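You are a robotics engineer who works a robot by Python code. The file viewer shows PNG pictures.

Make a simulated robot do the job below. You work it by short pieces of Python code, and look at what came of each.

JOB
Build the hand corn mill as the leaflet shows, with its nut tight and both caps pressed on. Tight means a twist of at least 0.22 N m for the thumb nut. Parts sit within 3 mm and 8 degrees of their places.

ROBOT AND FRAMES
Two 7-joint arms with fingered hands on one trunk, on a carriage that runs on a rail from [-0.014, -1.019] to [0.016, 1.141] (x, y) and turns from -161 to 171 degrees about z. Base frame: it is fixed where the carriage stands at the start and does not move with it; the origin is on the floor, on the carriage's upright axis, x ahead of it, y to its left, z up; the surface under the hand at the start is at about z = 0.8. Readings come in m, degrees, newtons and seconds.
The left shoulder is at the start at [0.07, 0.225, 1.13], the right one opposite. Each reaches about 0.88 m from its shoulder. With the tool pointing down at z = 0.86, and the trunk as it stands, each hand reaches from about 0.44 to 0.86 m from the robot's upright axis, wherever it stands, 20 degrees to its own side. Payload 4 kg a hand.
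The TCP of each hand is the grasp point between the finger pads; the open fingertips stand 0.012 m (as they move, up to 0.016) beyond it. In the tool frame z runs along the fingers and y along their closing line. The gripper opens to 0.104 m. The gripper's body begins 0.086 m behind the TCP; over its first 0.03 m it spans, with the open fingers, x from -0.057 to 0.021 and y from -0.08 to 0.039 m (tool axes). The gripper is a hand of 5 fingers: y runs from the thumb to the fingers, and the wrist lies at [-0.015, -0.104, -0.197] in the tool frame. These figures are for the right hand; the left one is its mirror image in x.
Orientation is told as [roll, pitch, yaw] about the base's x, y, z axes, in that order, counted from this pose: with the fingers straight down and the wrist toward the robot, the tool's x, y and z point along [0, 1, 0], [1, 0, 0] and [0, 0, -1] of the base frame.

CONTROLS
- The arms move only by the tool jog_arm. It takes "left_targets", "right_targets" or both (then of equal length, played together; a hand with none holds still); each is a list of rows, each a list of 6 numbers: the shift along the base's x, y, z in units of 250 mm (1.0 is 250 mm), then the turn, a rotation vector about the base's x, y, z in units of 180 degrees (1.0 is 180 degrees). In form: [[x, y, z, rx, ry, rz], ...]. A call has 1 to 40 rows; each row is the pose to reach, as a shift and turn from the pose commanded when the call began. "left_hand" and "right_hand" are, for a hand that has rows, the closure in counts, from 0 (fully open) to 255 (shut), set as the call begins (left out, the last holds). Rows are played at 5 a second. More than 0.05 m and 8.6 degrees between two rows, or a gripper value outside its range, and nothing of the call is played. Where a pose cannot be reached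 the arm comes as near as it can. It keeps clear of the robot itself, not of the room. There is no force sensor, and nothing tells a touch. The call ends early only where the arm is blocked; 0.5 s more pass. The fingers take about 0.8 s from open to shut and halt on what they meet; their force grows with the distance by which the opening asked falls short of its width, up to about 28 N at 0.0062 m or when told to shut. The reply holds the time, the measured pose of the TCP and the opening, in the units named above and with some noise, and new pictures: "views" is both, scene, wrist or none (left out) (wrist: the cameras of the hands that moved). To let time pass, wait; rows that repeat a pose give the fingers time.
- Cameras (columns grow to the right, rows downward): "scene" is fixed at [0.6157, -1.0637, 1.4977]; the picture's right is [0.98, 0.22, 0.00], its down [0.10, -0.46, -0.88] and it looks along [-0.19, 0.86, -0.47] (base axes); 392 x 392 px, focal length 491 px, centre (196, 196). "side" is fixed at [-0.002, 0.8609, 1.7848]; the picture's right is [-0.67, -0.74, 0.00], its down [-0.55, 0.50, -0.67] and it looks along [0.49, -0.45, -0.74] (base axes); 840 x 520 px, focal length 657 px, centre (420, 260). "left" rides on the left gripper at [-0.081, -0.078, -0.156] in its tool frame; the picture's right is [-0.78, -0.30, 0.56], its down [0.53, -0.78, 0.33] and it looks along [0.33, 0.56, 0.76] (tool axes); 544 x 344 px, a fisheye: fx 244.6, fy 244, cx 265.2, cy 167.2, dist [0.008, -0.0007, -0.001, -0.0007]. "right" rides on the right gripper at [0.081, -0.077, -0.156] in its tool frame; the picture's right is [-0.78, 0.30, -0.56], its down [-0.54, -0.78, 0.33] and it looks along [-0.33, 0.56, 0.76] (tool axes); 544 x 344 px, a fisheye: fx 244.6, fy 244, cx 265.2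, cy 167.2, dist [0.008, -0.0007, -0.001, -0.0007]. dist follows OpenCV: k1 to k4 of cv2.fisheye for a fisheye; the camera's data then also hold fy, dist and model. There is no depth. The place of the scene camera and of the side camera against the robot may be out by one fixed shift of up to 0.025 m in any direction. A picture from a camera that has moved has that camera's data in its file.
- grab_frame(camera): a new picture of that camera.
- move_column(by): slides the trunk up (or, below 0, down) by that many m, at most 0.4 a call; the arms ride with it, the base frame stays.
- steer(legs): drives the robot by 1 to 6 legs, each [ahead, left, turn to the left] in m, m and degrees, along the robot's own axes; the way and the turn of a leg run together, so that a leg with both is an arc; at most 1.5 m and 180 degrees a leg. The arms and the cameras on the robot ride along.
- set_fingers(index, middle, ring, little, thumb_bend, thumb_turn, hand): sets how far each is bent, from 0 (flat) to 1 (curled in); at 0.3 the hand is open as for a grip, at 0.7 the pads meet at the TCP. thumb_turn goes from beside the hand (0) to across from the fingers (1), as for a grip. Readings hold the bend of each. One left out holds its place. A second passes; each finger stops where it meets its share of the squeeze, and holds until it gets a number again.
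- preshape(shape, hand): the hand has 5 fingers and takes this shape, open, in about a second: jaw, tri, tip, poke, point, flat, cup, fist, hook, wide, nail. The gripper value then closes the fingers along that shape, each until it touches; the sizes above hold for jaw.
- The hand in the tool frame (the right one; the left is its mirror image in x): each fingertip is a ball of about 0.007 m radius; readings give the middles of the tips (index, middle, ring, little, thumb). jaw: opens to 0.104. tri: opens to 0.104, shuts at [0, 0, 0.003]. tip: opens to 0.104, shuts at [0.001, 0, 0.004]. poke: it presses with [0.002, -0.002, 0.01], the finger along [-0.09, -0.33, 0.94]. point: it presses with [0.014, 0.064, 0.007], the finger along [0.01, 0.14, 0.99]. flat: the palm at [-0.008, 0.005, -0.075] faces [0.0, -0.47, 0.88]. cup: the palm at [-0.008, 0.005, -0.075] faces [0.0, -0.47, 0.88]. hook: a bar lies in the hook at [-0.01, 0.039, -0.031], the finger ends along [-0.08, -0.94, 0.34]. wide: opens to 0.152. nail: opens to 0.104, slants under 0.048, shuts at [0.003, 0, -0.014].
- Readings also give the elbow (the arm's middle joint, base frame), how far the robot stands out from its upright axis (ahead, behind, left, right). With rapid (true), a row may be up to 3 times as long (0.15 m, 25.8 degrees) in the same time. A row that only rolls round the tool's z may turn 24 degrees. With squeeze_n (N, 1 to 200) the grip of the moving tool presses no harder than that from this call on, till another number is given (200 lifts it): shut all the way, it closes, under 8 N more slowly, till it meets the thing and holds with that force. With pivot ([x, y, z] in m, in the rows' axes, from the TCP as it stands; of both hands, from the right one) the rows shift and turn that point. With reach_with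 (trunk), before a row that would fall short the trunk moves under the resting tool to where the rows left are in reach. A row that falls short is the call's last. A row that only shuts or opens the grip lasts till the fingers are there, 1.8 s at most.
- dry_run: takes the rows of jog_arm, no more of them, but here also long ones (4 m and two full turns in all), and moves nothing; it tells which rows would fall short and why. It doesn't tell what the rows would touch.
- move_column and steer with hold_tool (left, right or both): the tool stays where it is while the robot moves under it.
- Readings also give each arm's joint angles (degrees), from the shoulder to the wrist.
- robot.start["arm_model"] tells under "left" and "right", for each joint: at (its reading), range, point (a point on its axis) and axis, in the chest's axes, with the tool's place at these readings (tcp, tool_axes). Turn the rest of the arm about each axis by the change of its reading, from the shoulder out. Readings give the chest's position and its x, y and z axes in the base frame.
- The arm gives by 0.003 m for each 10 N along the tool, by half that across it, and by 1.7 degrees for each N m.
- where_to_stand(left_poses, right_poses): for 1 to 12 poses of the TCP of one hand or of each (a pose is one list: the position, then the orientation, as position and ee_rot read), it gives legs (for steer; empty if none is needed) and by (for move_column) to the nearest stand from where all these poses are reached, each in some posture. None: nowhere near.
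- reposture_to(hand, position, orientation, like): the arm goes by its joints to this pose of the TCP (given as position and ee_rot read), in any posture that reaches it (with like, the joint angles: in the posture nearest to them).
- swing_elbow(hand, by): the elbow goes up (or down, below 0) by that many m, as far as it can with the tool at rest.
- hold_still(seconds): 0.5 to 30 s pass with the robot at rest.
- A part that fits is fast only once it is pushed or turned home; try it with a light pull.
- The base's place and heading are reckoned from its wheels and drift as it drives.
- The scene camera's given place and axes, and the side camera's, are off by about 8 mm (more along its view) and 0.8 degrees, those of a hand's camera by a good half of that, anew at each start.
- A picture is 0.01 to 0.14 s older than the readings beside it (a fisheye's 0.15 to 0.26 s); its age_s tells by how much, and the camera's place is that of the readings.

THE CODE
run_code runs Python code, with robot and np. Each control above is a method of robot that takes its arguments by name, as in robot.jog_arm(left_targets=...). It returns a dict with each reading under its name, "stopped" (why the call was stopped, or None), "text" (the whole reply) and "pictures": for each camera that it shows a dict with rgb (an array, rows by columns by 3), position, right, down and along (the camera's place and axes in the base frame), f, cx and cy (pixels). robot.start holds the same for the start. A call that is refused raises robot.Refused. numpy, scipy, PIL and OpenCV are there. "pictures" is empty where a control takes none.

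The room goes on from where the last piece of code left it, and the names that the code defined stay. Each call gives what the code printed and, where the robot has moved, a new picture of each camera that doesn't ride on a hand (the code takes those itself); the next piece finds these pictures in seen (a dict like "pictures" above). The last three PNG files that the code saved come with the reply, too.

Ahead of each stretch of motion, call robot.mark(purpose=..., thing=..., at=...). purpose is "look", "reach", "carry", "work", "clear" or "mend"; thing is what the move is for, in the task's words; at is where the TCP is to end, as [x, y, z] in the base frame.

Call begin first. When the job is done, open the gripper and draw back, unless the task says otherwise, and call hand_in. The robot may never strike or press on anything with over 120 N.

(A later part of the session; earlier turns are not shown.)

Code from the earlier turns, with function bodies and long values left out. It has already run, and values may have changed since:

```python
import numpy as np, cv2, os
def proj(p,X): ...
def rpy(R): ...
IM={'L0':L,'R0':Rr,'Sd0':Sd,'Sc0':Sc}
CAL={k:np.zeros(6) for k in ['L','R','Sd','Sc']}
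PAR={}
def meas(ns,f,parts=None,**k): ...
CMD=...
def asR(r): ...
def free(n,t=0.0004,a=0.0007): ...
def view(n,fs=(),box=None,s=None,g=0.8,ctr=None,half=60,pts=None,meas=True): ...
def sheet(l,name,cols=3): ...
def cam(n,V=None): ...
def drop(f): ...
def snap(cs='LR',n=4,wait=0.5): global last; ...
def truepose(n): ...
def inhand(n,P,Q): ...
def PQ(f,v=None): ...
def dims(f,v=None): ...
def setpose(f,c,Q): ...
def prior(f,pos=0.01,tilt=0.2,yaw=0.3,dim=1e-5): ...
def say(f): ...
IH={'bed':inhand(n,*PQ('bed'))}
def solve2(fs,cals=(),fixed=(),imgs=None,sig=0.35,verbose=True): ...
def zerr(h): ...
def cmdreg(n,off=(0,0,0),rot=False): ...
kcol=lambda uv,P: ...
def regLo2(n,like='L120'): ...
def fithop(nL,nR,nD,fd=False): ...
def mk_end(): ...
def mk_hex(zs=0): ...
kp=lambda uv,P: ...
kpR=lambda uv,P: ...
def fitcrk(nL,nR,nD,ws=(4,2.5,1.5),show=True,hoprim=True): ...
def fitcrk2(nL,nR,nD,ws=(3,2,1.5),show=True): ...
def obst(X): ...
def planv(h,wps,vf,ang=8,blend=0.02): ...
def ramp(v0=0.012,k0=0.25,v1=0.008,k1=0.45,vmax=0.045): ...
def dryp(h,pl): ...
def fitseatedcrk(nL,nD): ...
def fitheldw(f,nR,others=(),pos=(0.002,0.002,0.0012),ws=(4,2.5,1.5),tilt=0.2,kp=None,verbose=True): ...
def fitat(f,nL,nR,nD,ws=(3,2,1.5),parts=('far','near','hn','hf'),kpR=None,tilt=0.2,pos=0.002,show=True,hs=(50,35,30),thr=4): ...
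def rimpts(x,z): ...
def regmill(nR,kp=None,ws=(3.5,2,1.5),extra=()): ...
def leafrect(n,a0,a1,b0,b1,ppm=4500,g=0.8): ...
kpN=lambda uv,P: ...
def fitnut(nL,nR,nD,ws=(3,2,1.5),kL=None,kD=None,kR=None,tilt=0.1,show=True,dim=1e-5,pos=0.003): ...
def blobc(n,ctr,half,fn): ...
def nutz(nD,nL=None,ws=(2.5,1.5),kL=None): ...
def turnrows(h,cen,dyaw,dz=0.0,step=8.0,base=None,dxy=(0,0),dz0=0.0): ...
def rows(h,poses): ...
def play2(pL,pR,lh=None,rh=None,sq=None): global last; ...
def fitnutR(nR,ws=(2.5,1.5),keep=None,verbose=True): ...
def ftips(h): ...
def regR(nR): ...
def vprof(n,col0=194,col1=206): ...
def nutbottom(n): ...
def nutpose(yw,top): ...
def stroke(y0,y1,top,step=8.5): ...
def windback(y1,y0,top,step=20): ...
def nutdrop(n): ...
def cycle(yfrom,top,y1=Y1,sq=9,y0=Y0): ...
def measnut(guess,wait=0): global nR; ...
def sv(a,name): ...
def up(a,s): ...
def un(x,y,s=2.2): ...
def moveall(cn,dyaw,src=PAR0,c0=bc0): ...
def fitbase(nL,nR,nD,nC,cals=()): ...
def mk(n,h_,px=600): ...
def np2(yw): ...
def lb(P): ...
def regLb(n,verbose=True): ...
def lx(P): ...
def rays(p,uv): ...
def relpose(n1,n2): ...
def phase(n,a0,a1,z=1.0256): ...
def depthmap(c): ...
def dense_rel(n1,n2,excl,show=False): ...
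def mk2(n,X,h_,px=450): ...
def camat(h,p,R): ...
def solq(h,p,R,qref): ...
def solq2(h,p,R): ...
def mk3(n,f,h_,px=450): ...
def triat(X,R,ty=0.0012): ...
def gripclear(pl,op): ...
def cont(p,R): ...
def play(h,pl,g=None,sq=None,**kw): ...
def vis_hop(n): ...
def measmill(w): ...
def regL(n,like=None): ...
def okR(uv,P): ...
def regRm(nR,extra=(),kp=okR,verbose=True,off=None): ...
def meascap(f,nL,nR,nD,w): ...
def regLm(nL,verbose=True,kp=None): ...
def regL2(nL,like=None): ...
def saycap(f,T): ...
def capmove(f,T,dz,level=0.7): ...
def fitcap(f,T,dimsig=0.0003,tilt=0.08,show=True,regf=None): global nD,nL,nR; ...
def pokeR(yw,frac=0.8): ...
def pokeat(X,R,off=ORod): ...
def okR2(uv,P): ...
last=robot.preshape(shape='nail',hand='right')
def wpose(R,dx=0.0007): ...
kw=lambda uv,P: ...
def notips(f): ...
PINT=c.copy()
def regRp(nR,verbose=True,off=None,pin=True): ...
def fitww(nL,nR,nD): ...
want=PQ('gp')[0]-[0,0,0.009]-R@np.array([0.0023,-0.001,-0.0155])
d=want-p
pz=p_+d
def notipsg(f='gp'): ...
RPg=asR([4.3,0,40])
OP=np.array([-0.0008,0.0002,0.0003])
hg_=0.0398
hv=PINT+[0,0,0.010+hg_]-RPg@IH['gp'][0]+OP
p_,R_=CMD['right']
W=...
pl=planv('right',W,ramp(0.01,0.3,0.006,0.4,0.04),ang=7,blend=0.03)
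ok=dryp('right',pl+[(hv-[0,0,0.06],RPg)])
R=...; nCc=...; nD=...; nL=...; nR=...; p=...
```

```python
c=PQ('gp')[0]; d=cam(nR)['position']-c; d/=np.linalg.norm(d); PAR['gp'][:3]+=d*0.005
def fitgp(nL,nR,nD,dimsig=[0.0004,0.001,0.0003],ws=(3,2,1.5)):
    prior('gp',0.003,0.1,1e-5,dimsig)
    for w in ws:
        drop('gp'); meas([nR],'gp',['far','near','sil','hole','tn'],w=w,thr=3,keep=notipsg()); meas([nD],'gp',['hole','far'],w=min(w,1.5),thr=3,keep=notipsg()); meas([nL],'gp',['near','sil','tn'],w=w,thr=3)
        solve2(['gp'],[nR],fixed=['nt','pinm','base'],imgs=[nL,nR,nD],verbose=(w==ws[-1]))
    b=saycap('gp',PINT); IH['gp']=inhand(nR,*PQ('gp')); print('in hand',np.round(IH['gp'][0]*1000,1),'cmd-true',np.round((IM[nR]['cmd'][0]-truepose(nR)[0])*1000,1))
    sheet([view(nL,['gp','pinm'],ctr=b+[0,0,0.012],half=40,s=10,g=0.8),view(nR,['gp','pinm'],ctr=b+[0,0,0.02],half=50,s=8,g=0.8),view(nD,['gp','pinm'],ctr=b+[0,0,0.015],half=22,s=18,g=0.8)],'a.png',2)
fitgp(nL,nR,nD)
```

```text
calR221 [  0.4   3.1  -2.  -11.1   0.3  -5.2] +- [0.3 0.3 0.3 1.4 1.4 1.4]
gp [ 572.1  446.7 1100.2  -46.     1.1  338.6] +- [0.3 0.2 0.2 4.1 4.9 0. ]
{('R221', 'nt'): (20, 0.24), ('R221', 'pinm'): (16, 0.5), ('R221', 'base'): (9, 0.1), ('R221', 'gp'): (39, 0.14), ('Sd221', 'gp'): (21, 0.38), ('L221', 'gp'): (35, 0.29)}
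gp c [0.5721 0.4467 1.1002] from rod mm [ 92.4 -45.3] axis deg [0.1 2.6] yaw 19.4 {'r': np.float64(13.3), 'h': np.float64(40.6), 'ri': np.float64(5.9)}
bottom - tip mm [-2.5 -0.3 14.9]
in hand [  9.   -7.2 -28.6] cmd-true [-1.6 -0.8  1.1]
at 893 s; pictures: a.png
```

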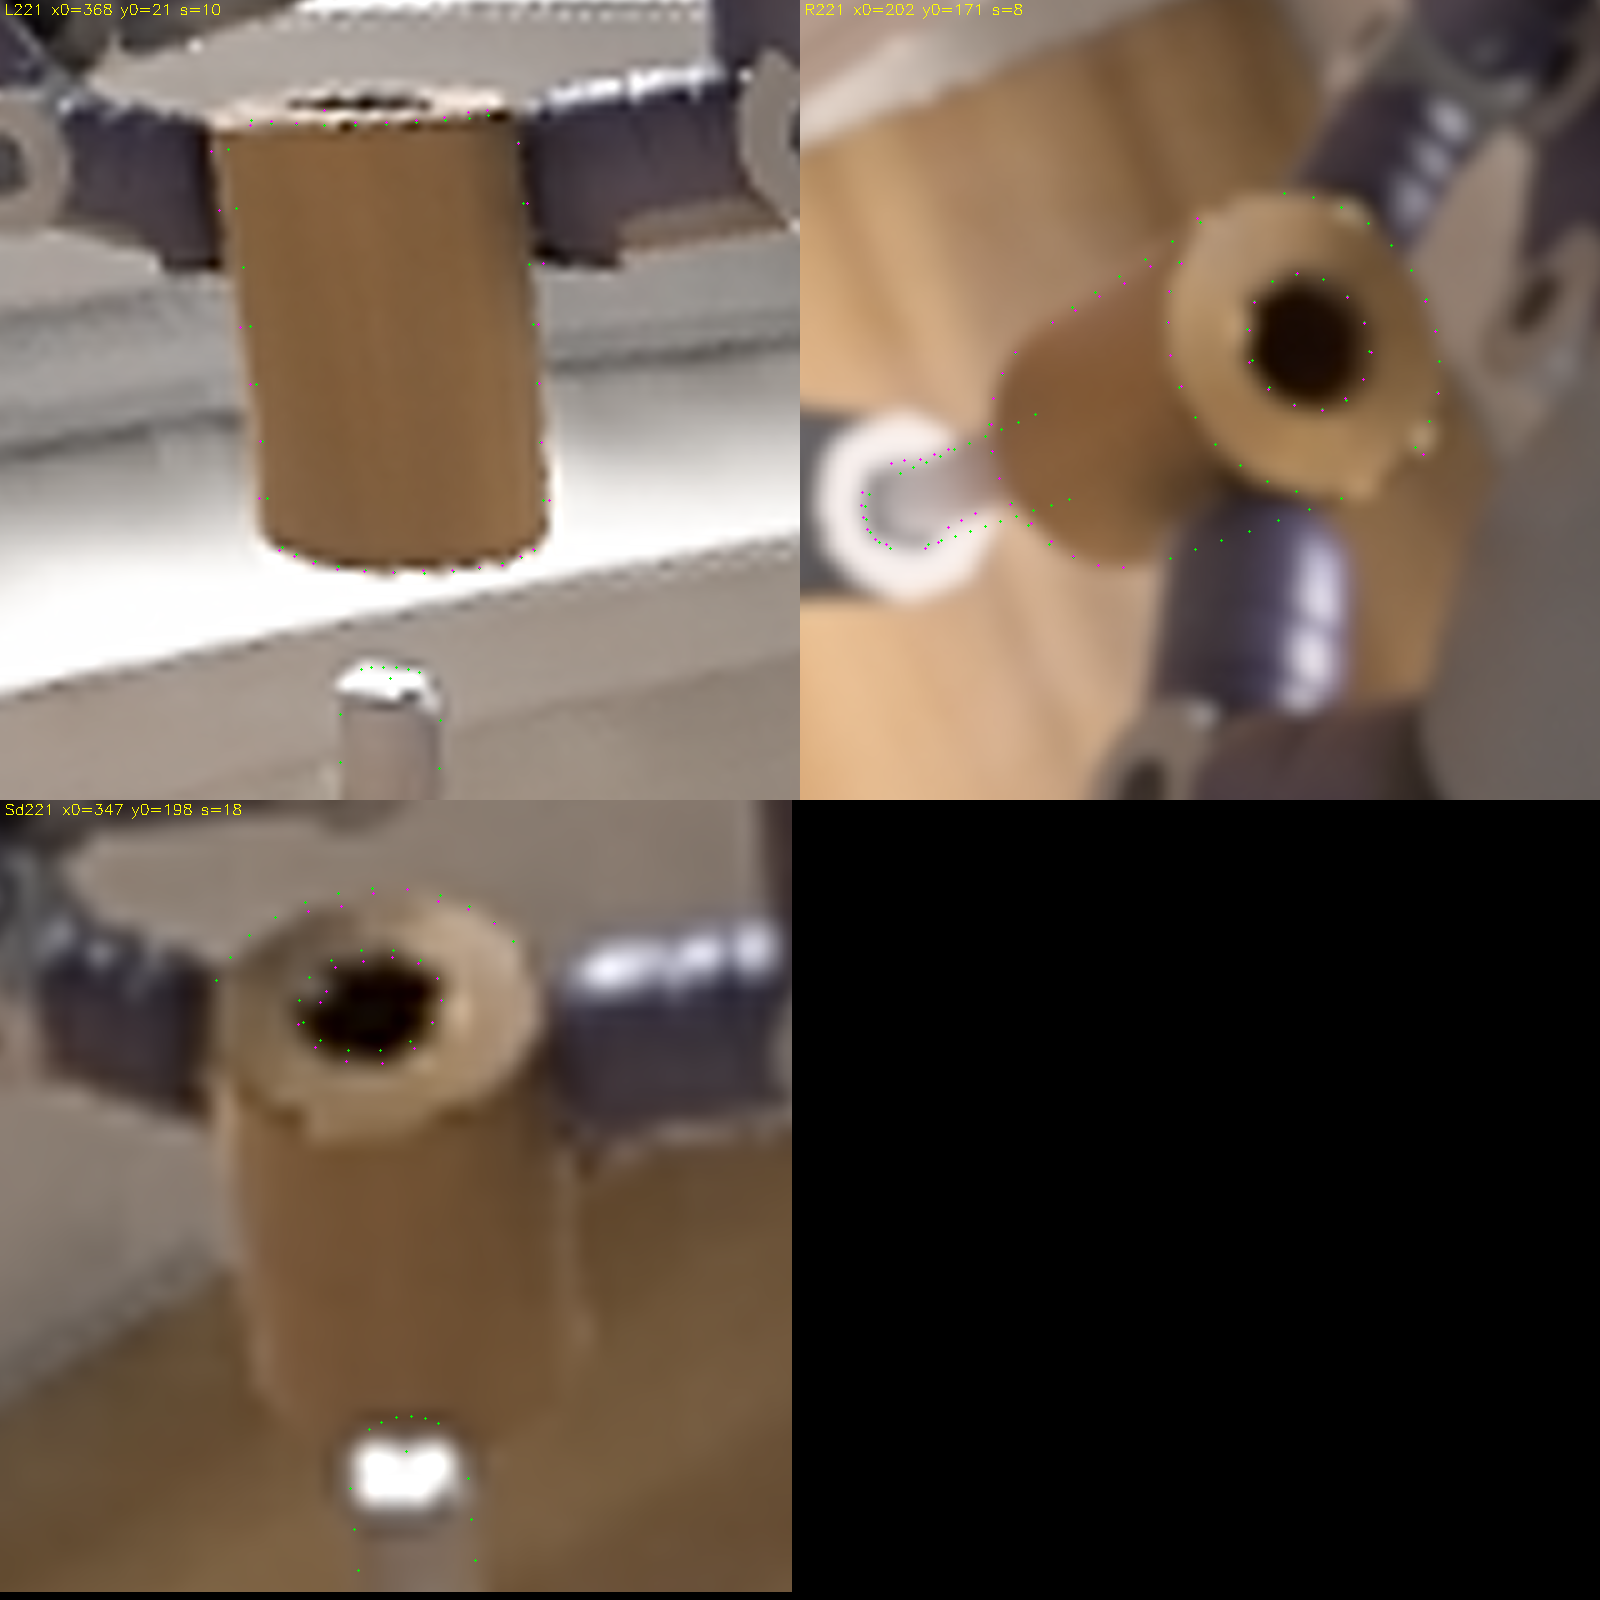

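```python
Z=np.arange(0.99,1.111,0.01); P=np.c_[np.full(len(Z),PINT[0]),np.full(len(Z),PINT[1]),Z]; uv=proj(cam(nL),P); print(np.c_[Z,uv].round(3)); print(cam(nL)['position'],CAL['IL'] if 'IL' in CAL else None)
c,Q=PQ('gp'); print(proj(cam(nL),np.array([c,c+Q@[0,0,-0.0406]])))
p,R=truepose(nR); ft=np.array(last['right_fingertips']); T=p+ft@R.T; print(T[[0,4]])
sheet([view(nL,[],box=(360,10,460,110),s=9,g=0.8,pts=[T[0],T[4],c,c+Q@[0,0,-0.0406],PINT])],'a.png',2)
```

```text
[[  0.99  404.89  138.043]
 [  1.    405.417 129.61 ]
 [  1.01  405.857 120.876]
 [  1.02  406.198 111.845]
 [  1.03  406.428 102.527]
 [  1.04  406.534  92.933]
 [  1.05  406.504  83.079]
 [  1.06  406.326  72.984]
 [  1.07  405.989  62.673]
 [  1.08  405.482  52.172]
 [  1.09  404.795  41.515]
 [  1.1   403.921  30.734]
 [  1.11  402.854  19.869]]
[0.3903 0.5972 1.1218] [ 0.0031  0.1279 -0.3885]
[[404.3226  30.8275]
 [408.2336  73.9144]]
[[0.5895 0.4554 1.0842]
 [0.5615 0.4296 1.0862]]
at 893 s; pictures: a.png
```

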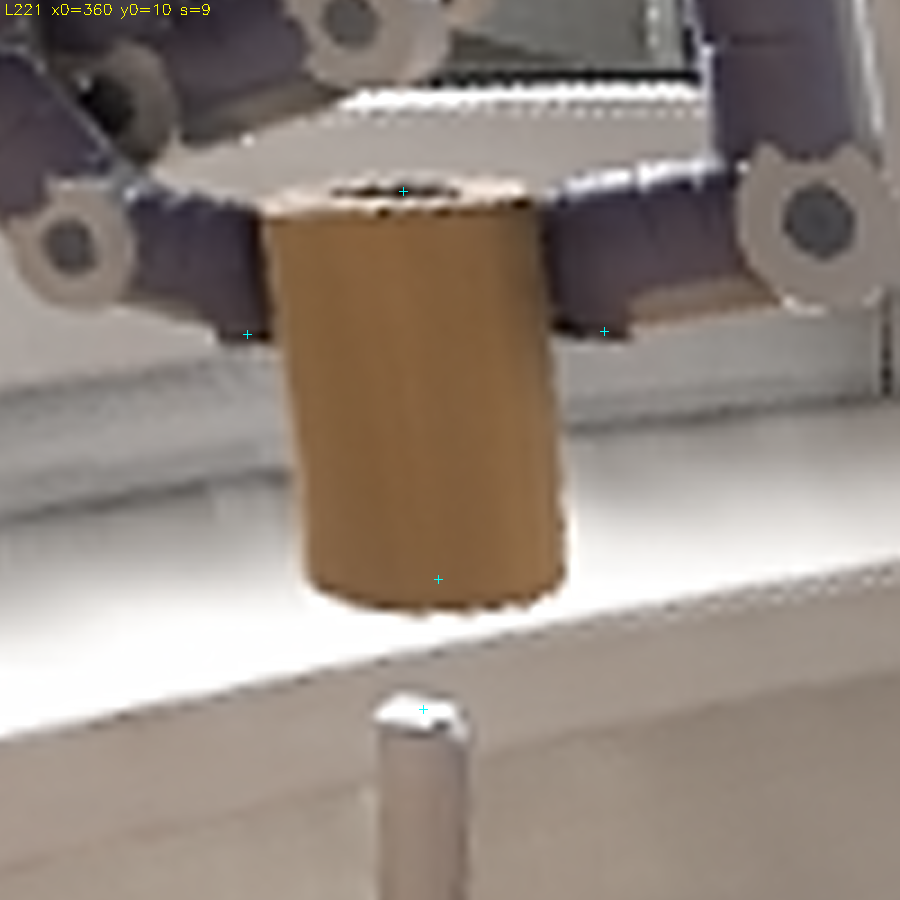

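```python
tgt,new=capmove('gp',PINT,0.003,level=0.9)
p_,R_=CMD['right']; print(np.round((tgt[0]-p_)*1000,1),rpy(tgt[1]))
r=play('right',[(np.r_[tgt[0][:2],p_[2]-0.004],tgt[1]),(np.r_[tgt[0][:2],p_[2]-0.009],tgt[1]),tgt]); setpose('gp',*new); print(ftips('right'))
nL,nR,nD=snap('LRD',n=6,wait=0.5); regL2(nL); regRp(nR,pin=1.012)
fitgp(nL,nR,nD,ws=(2,1.5,1.5))
```

```text
[  2.5  -0.2 -11.9] [ 6.0805 -1.5654 39.9757]
t 894.4 right pos [0.5829, 0.445, 1.0591] err mm [ 0.1  0.2 -1.1] rot [6.1, -1.5, 40.2] open 0.0202 q [88.8, 5.5, -86.1, 79.2, -110.5, 58.9, -139.7]
[[3.4, 11.8, -13.1], [-8.2, -3.0, -56.3], [1.7, -26.2, -15.0]]
L222 tcp from cam [0.5366 0.6026 0.9919] [-27.75 -23.57   3.72] minus cmd mm [ 1.3 -1.2 -1.8]
R222 tcp from cam [0.584  0.4437 1.0594] [ 5.99 -1.48 40.14] minus cmd mm [ 1.2 -1.1 -0.7]
L222 moved [ 0.13  0.2   0.24  1.06  1.1  -0.56] 4
R222 cmd-true [-1.8 -0.   0.7] [ 5.89 -1.15 39.74]
calR222 [ 0.4  4.3 -1.9 -8.9 -0.1 -4. ] +- [0.3 0.4 0.3 1.5 1.4 1.4]
gp [ 574.3  445.7 1087.    -1.6   -7.7  338.6] +- [0.3 0.2 0.2 4.1 5.1 0. ]
{('R222', 'nt'): (20, 0.29), ('R222', 'pinm'): (14, 0.91), ('R222', 'base'): (9, 0.09), ('R222', 'gp'): (40, 0.11), ('Sd222', 'gp'): (22, 0.34), ('L222', 'gp'): (33, 0.43)}
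calR222 [ 0.5  4.4 -1.7 -9.4  0.3 -3.3] +- [0.3 0.4 0.3 1.5 1.4 1.4]
gp [ 574.4  445.7 1087.    -1.6   -7.2  338.6] +- [0.3 0.2 0.2 4.1 5.  0. ]
{('R222', 'nt'): (20, 0.31), ('R222', 'pinm'): (14, 0.91), ('R222', 'base'): (9, 0.09), ('R222', 'gp'): (39, 0.1), ('Sd222', 'gp'): (22, 0.37), ('L222', 'gp'): (35, 0.39)}
gp c [0.5744 0.4457 1.087 ] from rod mm [ 94.8 -46.2] axis deg [-0.4  0.1] yaw 19.4 {'r': np.float64(13.3), 'h': np.float64(40.9), 'ri': np.float64(6.0)}
bottom - tip mm [0.2 0.6 1.4]
in hand [  8.9  -7.4 -28.7] cmd-true [-1.7 -1.4  2.5]
at 895 s; pictures: scene, side, a.png
```

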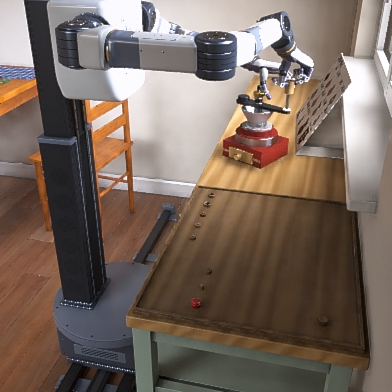

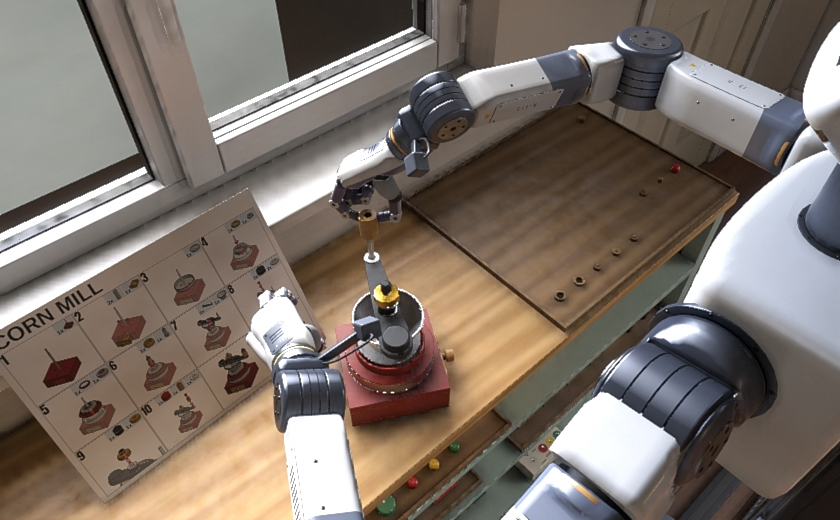

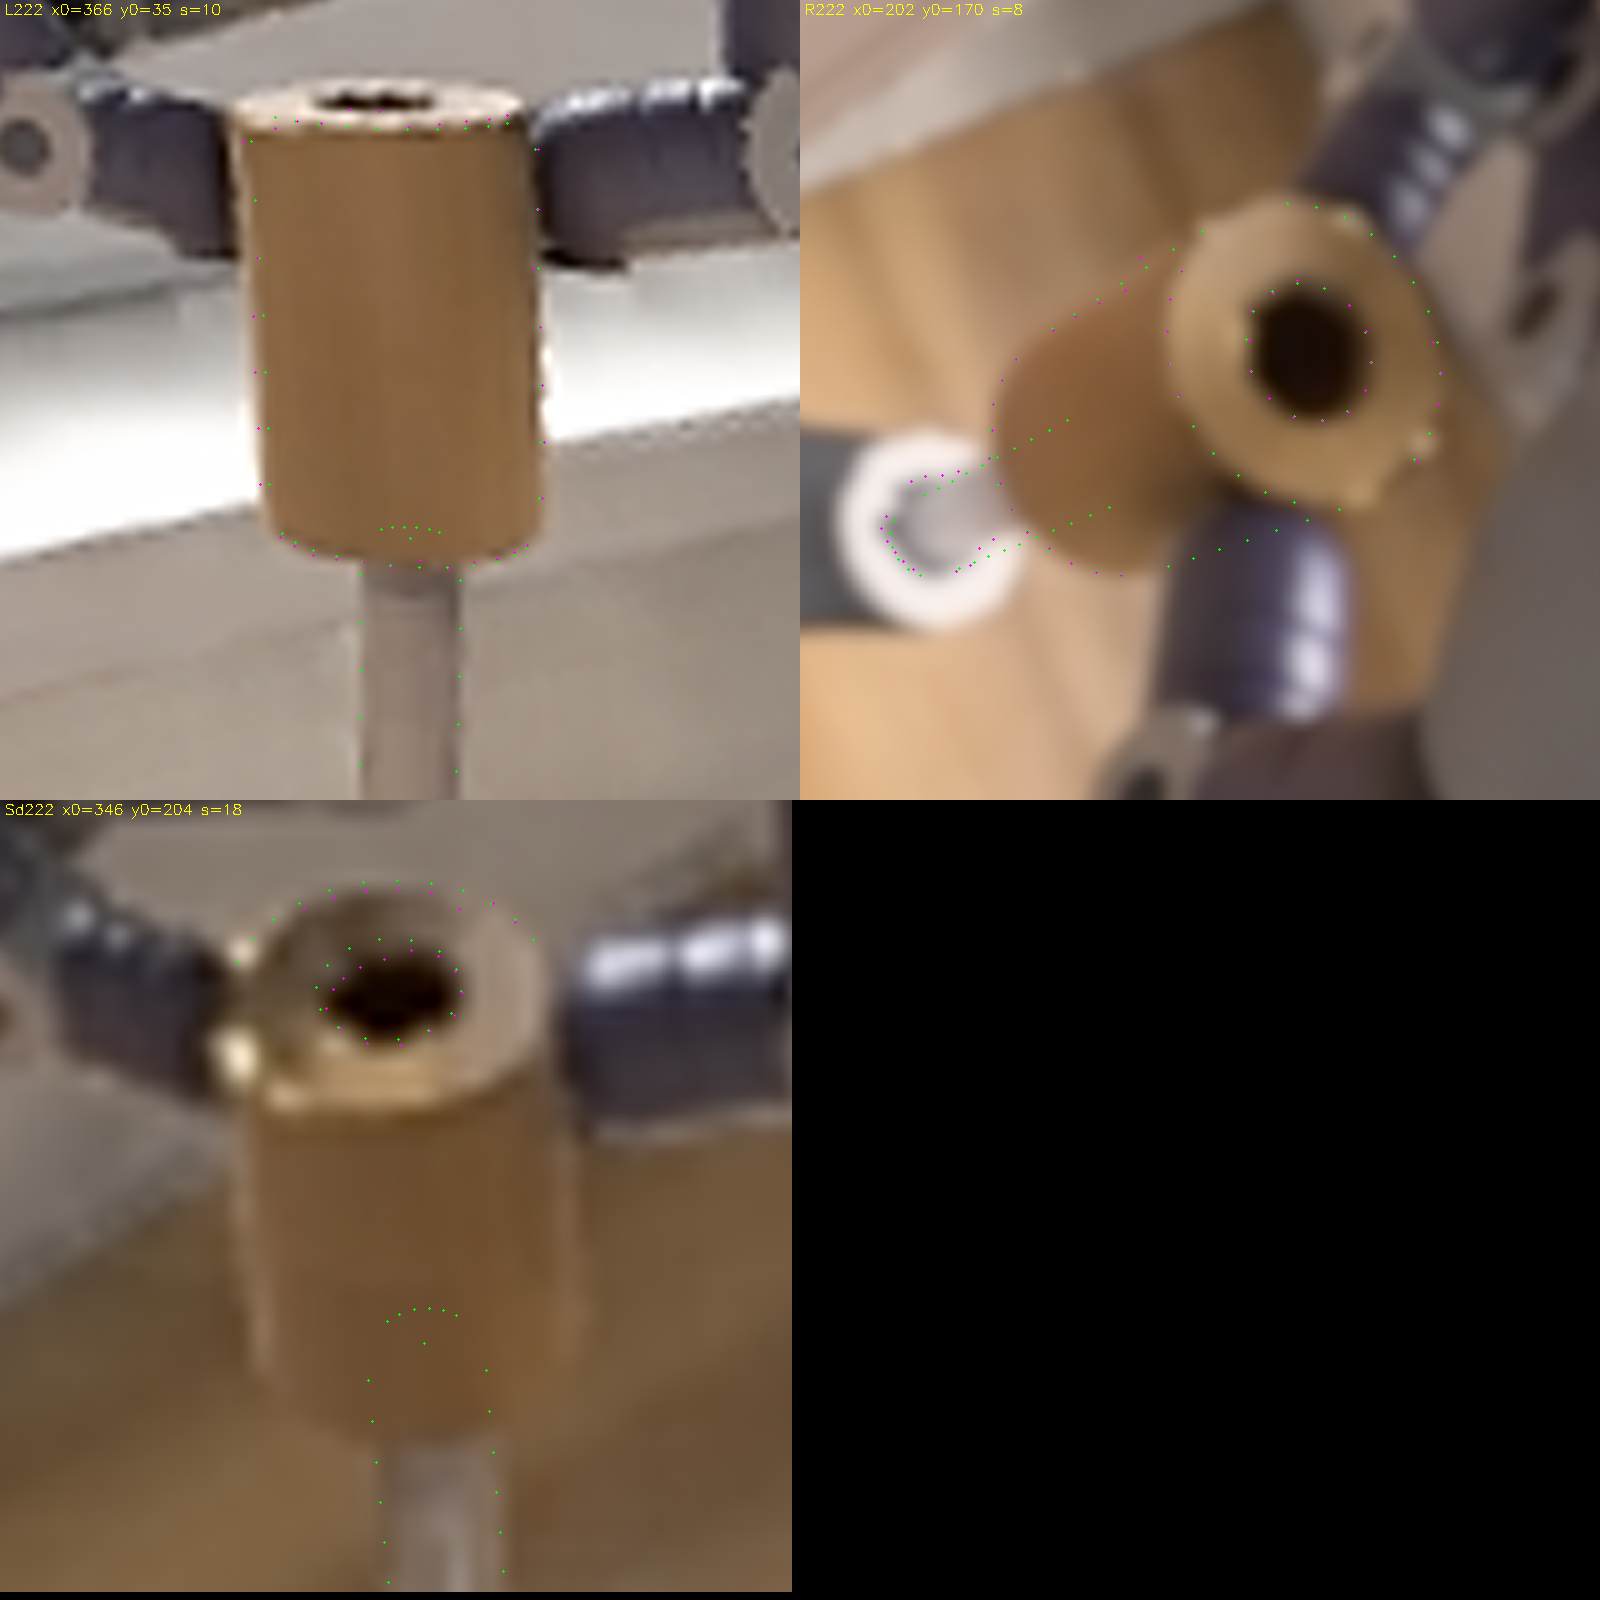

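```python
p_,R_=CMD['right']; q_=p_+[-0.00015,-0.0008,0]
r=play('right',[(q_-[0,0,dz],R_) for dz in(0.0005,0.003,0.006,0.0085)]); print(ftips('right'))
PAR['gp'][:3]+=CMD['right'][0]-p_
nL,nR,nD=snap('LRD',n=4,wait=0.5); regL2(nL); regRp(nR,pin=1.005)
fitgp(nL,nR,nD,ws=(2.5,1.5))
```

```text
t 896.1 right pos [0.5849, 0.4446, 1.0505] err mm [ 2.2  0.6 -1.2] rot [6.0, -1.5, 40.2] open 0.0206 q [88.2, 5.7, -86.6, 79.4, -111.1, 58.3, -139.5]
[[3.4, 11.8, -13.1], [-8.2, -3.0, -56.3], [1.7, -26.2, -15.0]]
L223 tcp from cam [0.5366 0.6027 0.9919] [-27.75 -23.57   3.72] minus cmd mm [ 1.3 -1.1 -1.8]
R223 tcp from cam [0.5828 0.444  1.0513] [ 6.07 -1.61 40.21] minus cmd mm [ 0.1  0.  -0.3]
L223 moved [ 0.11  0.12  0.28  1.11  1.06 -0.47] 4
R223 cmd-true [-1.5 -0.1  0.2] [ 5.84 -1.26 39.94]
calR223 [  1.2   3.3  -1.6 -10.6  -0.9  -1. ] +- [0.4 0.4 0.3 1.7 1.5 1.5]
gp [ 575.   444.6 1078.4   47.3   38.8  338.6] +- [0.3 0.2 0.2 4.3 5.7 0. ]
{('R223', 'nt'): (17, 0.46), ('R223', 'pinm'): (10, 0.65), ('R223', 'base'): (9, 0.3), ('R223', 'gp'): (40, 0.16), ('Sd223', 'gp'): (22, 0.19), ('L223', 'gp'): (34, 0.47)}
gp c [0.575  0.4446 1.0784] from rod mm [ 95.4 -47.4] axis deg [ 2.2 -2.7] yaw 19.4 {'r': np.float64(13.3), 'h': np.float64(40.1), 'ri': np.float64(5.9)}
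bottom - tip mm [-1.1  1.4 -6.4]
in hand [  8.   -7.  -28.1] cmd-true [-1.5 -1.5  1.8]
at 897 s; pictures: scene, side, a.png
```

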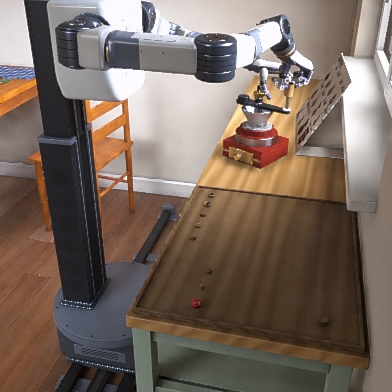

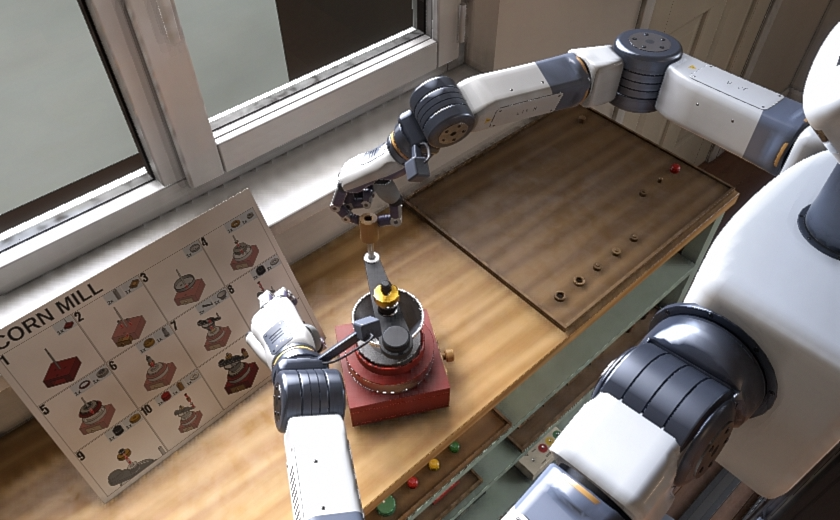

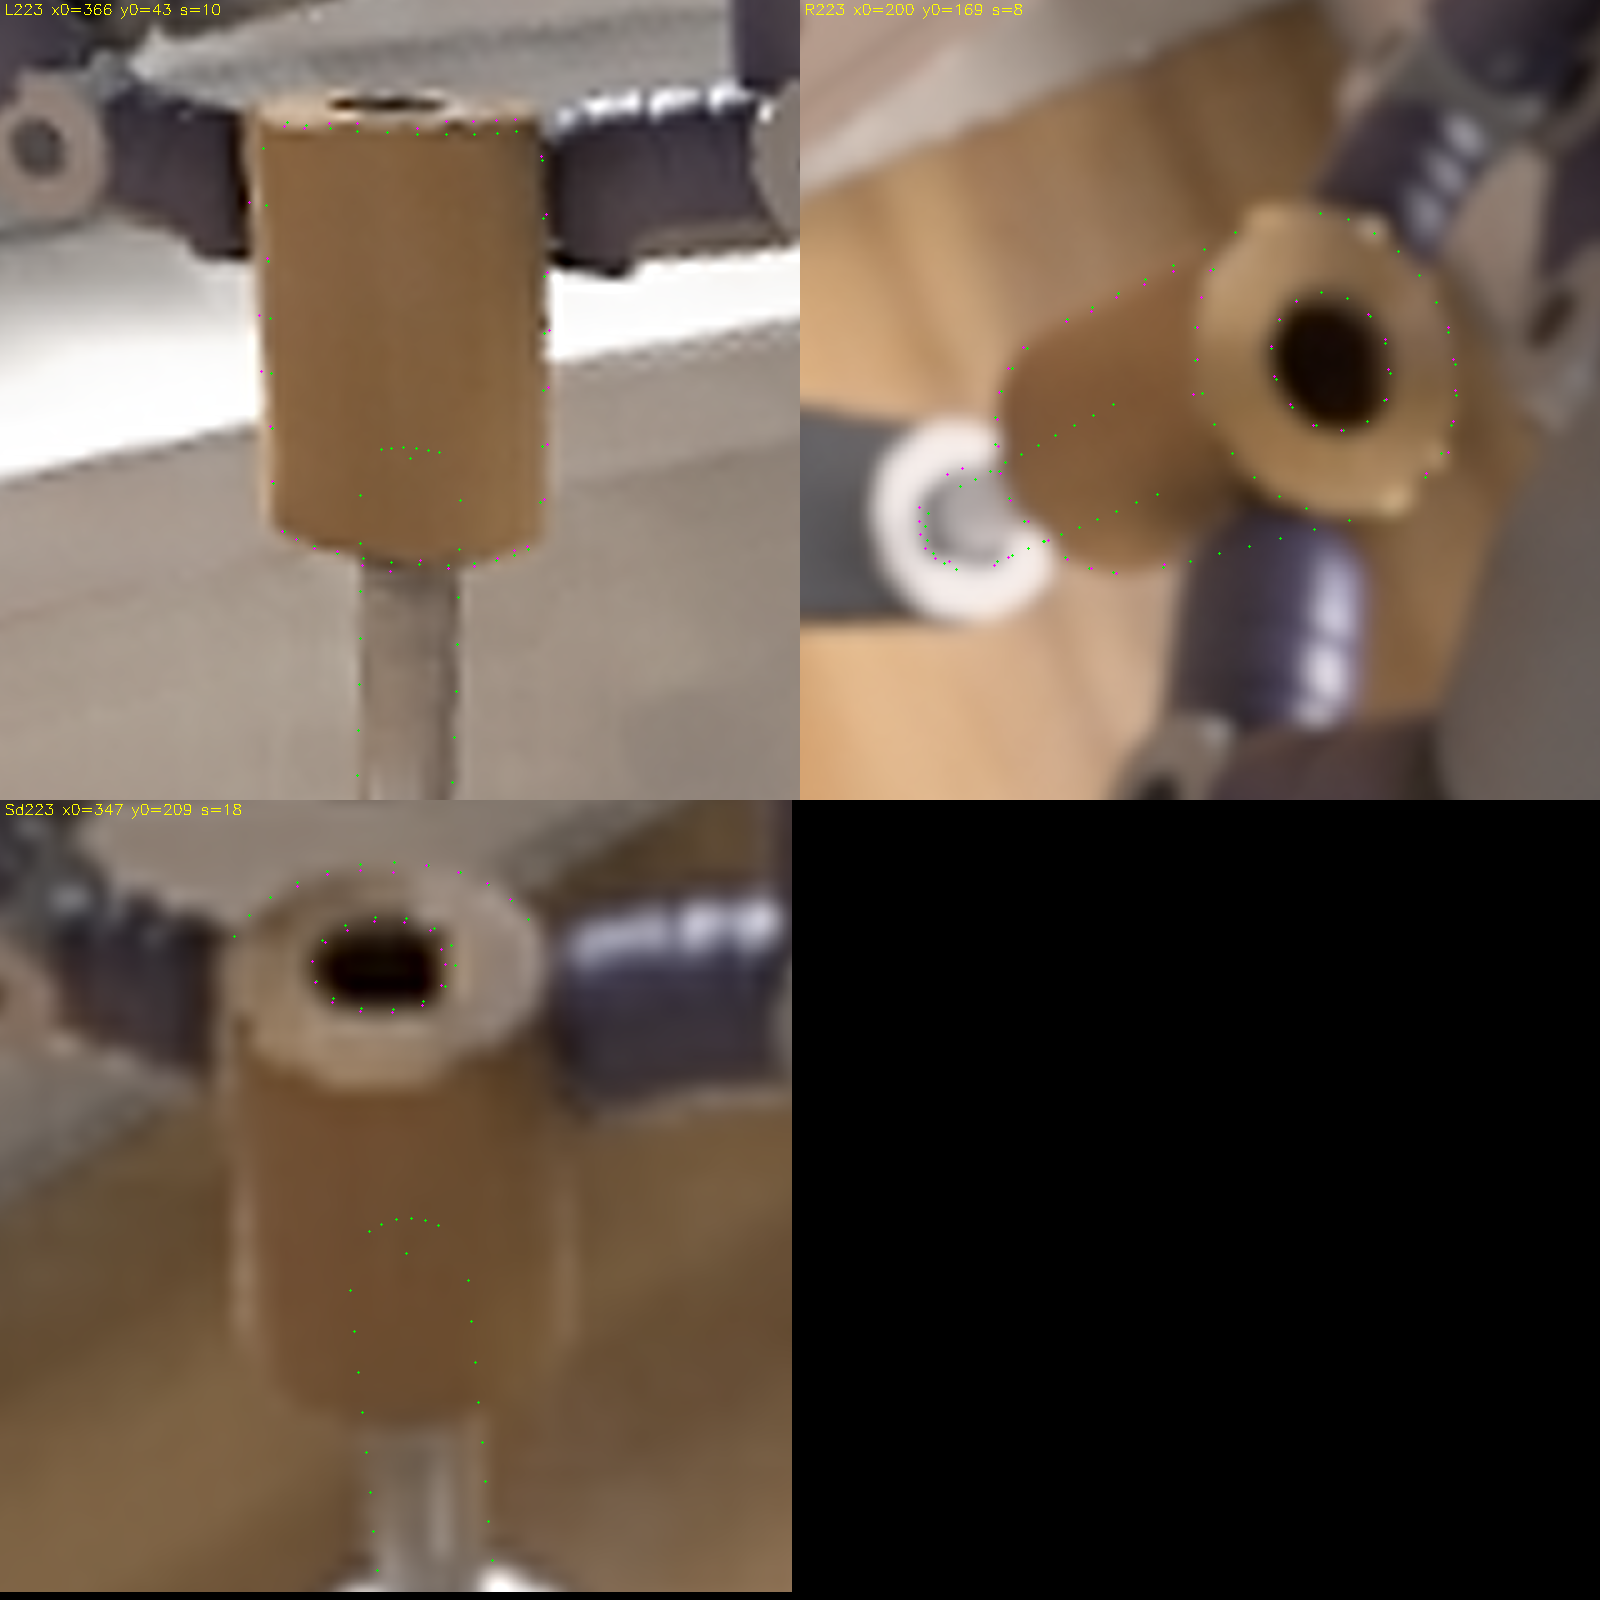

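```python
import inspect
nL,nR,nD=snap('LRD',n=6,wait=0)
regL2(nL); regRp(nR,pin=1.02)
fitgp(nL,nR,nD)
print(last['right_position'],zerr('right'),last.get('right_opening'))
print([k for k in last.keys()])
```

```text
L224 tcp from cam [0.5366 0.6027 0.9919] [-27.75 -23.57   3.72] minus cmd mm [ 1.3 -1.1 -1.8]
R224 tcp from cam [0.5828 0.444  1.0513] [ 6.07 -1.61 40.21] minus cmd mm [ 0.1  0.  -0.3]
L224 moved [ 0.11  0.12  0.28  1.14  1.05 -0.52] 4
R224 cmd-true [-1.8  0.2  0.2] [ 5.96 -1.24 39.91]
calR224 [  1.6   2.8  -0.9 -10.1   1.   -4. ] +- [0.3 0.4 0.3 1.5 1.4 1.5]
gp [ 575.9  443.8 1077.8   50.8   48.6  338.6] +- [0.3 0.2 0.2 4.4 5.6 0. ]
{('R224', 'nt'): (20, 0.77), ('R224', 'pinm'): (14, 0.62), ('R224', 'base'): (9, 0.15), ('R224', 'gp'): (41, 0.18), ('Sd224', 'gp'): (22, 0.4), ('L224', 'gp'): (35, 0.39)}
gp c [0.5759 0.4438 1.0778] from rod mm [ 96.3 -48.1] axis deg [ 2.8 -2.9] yaw 19.4 {'r': np.float64(13.4), 'h': np.float64(39.9), 'ri': np.float64(6.0)}
bottom - tip mm [-0.6  0.7 -6.7]
in hand [  7.4  -6.5 -27. ] cmd-true [-1.6 -0.7  1.4]
[0.5849, 0.4446, 1.0504] -0.0012506001058871785 0.0206
['stopped', 'text', 'time', 'left_position', 'left_ee_rot', 'left_opening', 'left_shape', 'left_bend', 'left_fingertips', 'left_joint angles', 'left_elbow', 'right_position', 'right_ee_rot', 'right_opening', 'right_shape', 'right_bend', 'right_fingertips', 'right_joint angles', 'right_elbow', 'trunk travel left (down, up)', 'robot x, y, heading', 'stands out', 'chest position', 'chest axes', 'pictures']
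at 897 s; pictures: a.png
```

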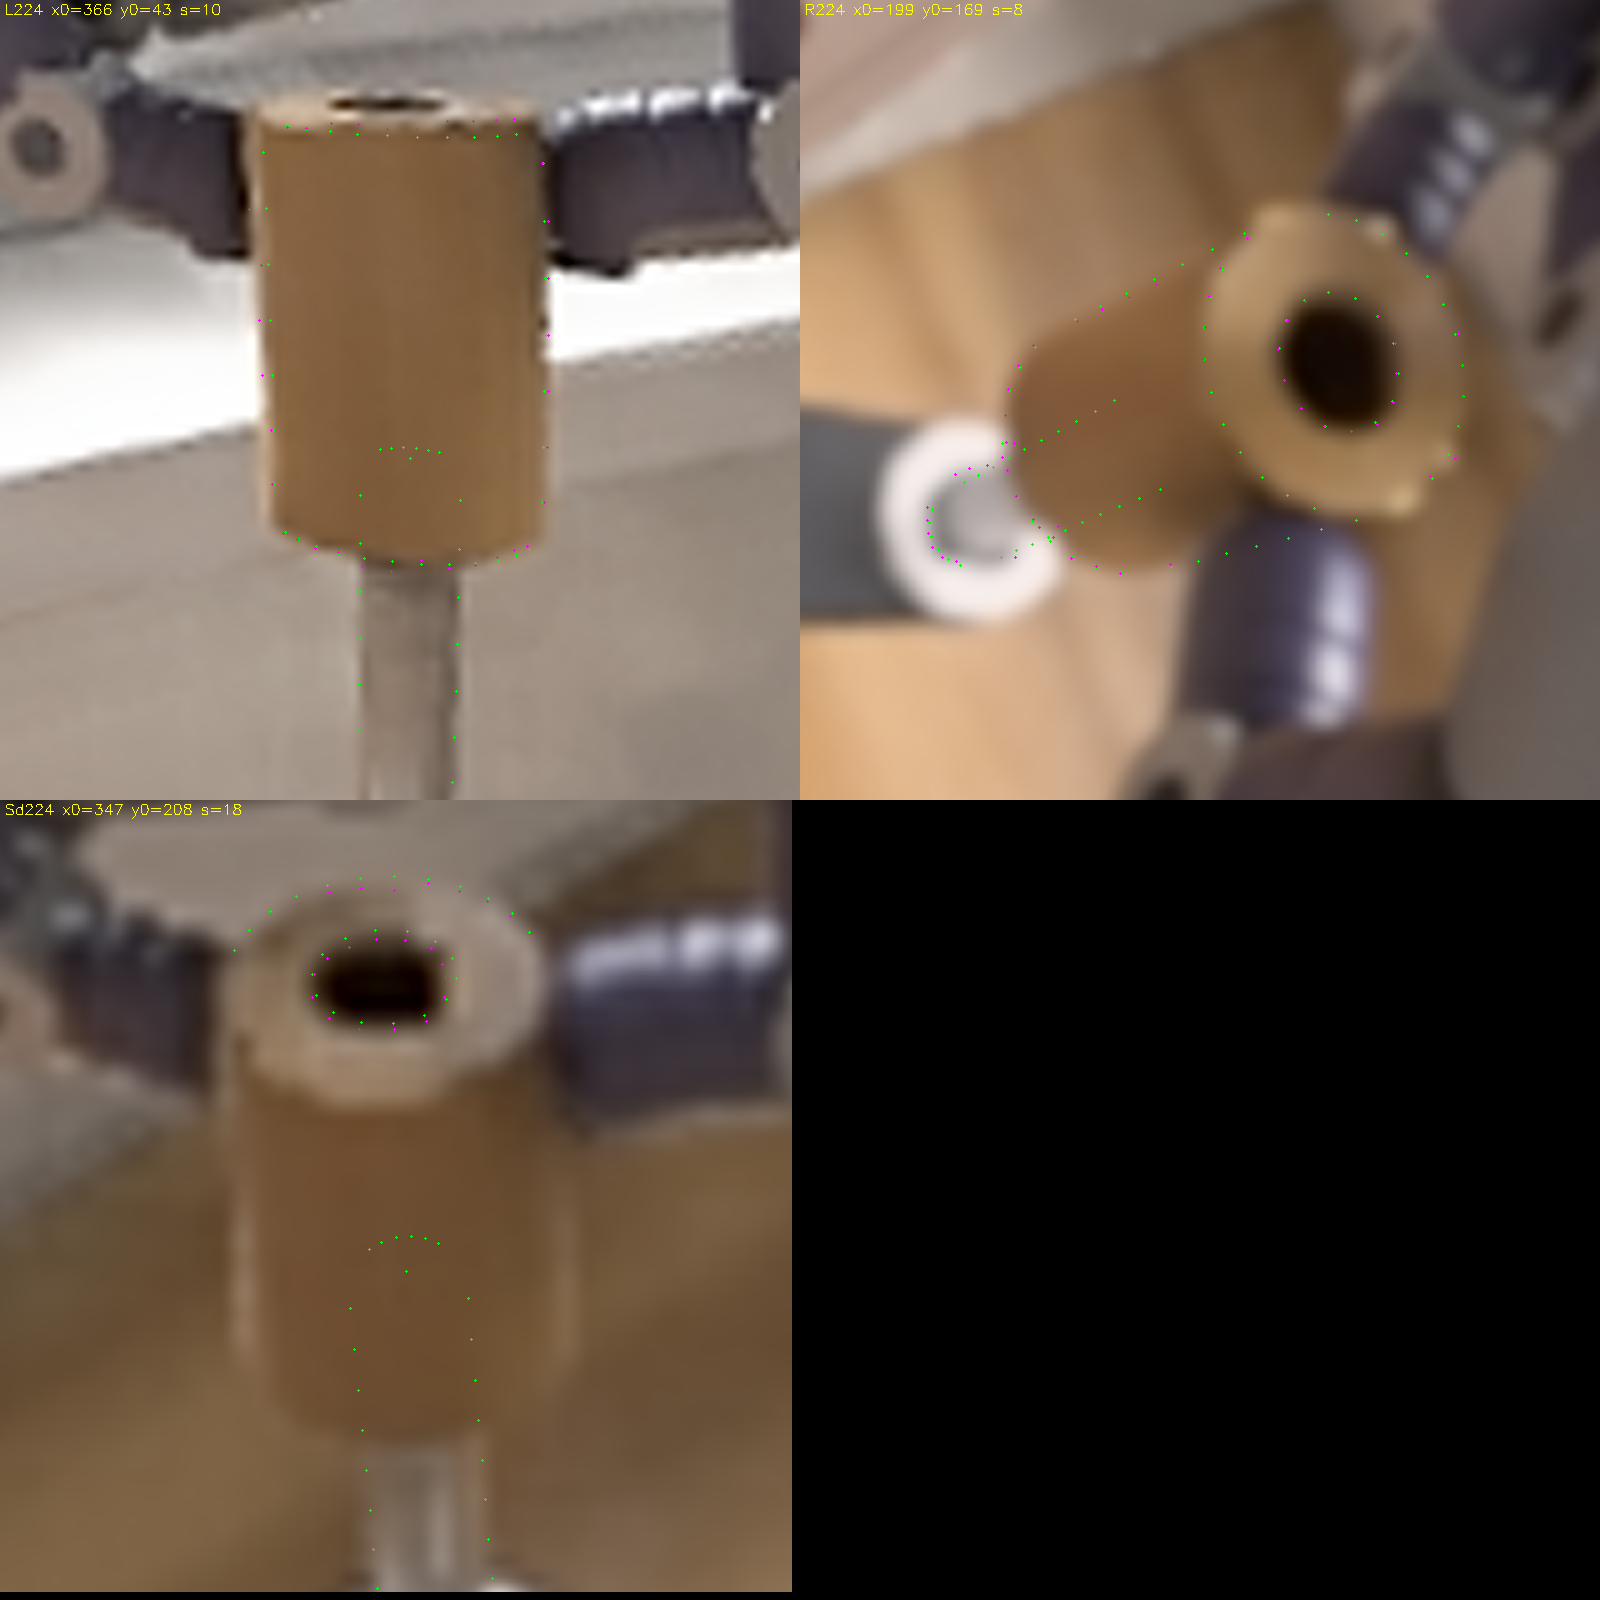

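```python
print(np.round(np.array(last['right_fingertips']),4))
p,R=CMD['right']
robot.mark(purpose='carry',thing='wooden grip',at=[0.5816,0.445,1.009])
p1=p+[-0.0011,0.001,-0.004]
r=play('right',[(p1,R)]+[(p1+[0,0,-0.004*i],R) for i in range(1,5)])
print(r['stopped'],zerr('right'),last['right_position'],last['right_opening'])
if zerr('right')<0.001:
    p,R=CMD['right']
    r=play('right',[(p+[0,0,-0.005*i],R) for i in range(1,5)])
    print(r['stopped'],zerr('right'),last['right_position'],last['right_opening'])
nL,nR,nD=snap('LRD',n=6,wait=0.5)
regL2(nL)
sheet([view(nL,['pinm'],ctr=PINT+[0,0,-0.025],half=50,s=8,g=0.8),view(nR,[],ctr=PINT+[0,0,-0.01],half=60,s=7,g=0.8),view(nD,['pinm'],ctr=PINT+[0,0,-0.025],half=30,s=13,g=0.8)],'a.png',2)
```

```text
[[ 0.0034  0.0118 -0.0131]
 [-0.0082 -0.003  -0.0563]
 [-0.0251 -0.0052 -0.0632]
 [-0.0354 -0.0065 -0.0691]
 [ 0.0017 -0.0262 -0.015 ]]
t 897.9 right pos [0.5826, 0.4454, 1.0323] err mm [1.  0.4 0.6] rot [6.0, -1.5, 40.2] open 0.0195 q [86.6, 5.6, -87.8, 79.5, -112.9, 56.8, -138.7]
None 0.0006493998941128343 [0.5826, 0.4454, 1.0323] 0.0195
t 899.1 right pos [0.5828, 0.4445, 1.0116] err mm [ 1.2 -0.5 -0.1] rot [6.0, -1.5, 40.2] open 0.0194 q [84.9, 5.6, -89.0, 79.3, -114.6, 55.2, -138.2]
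None -5.060010588708863e-05 [0.5828, 0.4445, 1.0116] 0.0194
L225 tcp from cam [0.5366 0.6027 0.9917] [-27.75 -23.56   3.72] minus cmd mm [ 1.2 -1.1 -1.9]
R225 tcp from cam [0.5824 0.4458 1.0116] [ 6.03 -1.56 40.21] minus cmd mm [ 0.8  0.8 -0. ]
L225 moved [ 0.14  0.13  0.2   1.25  1.15 -0.36] 5
at 900 s; pictures: scene, side, a.png
```

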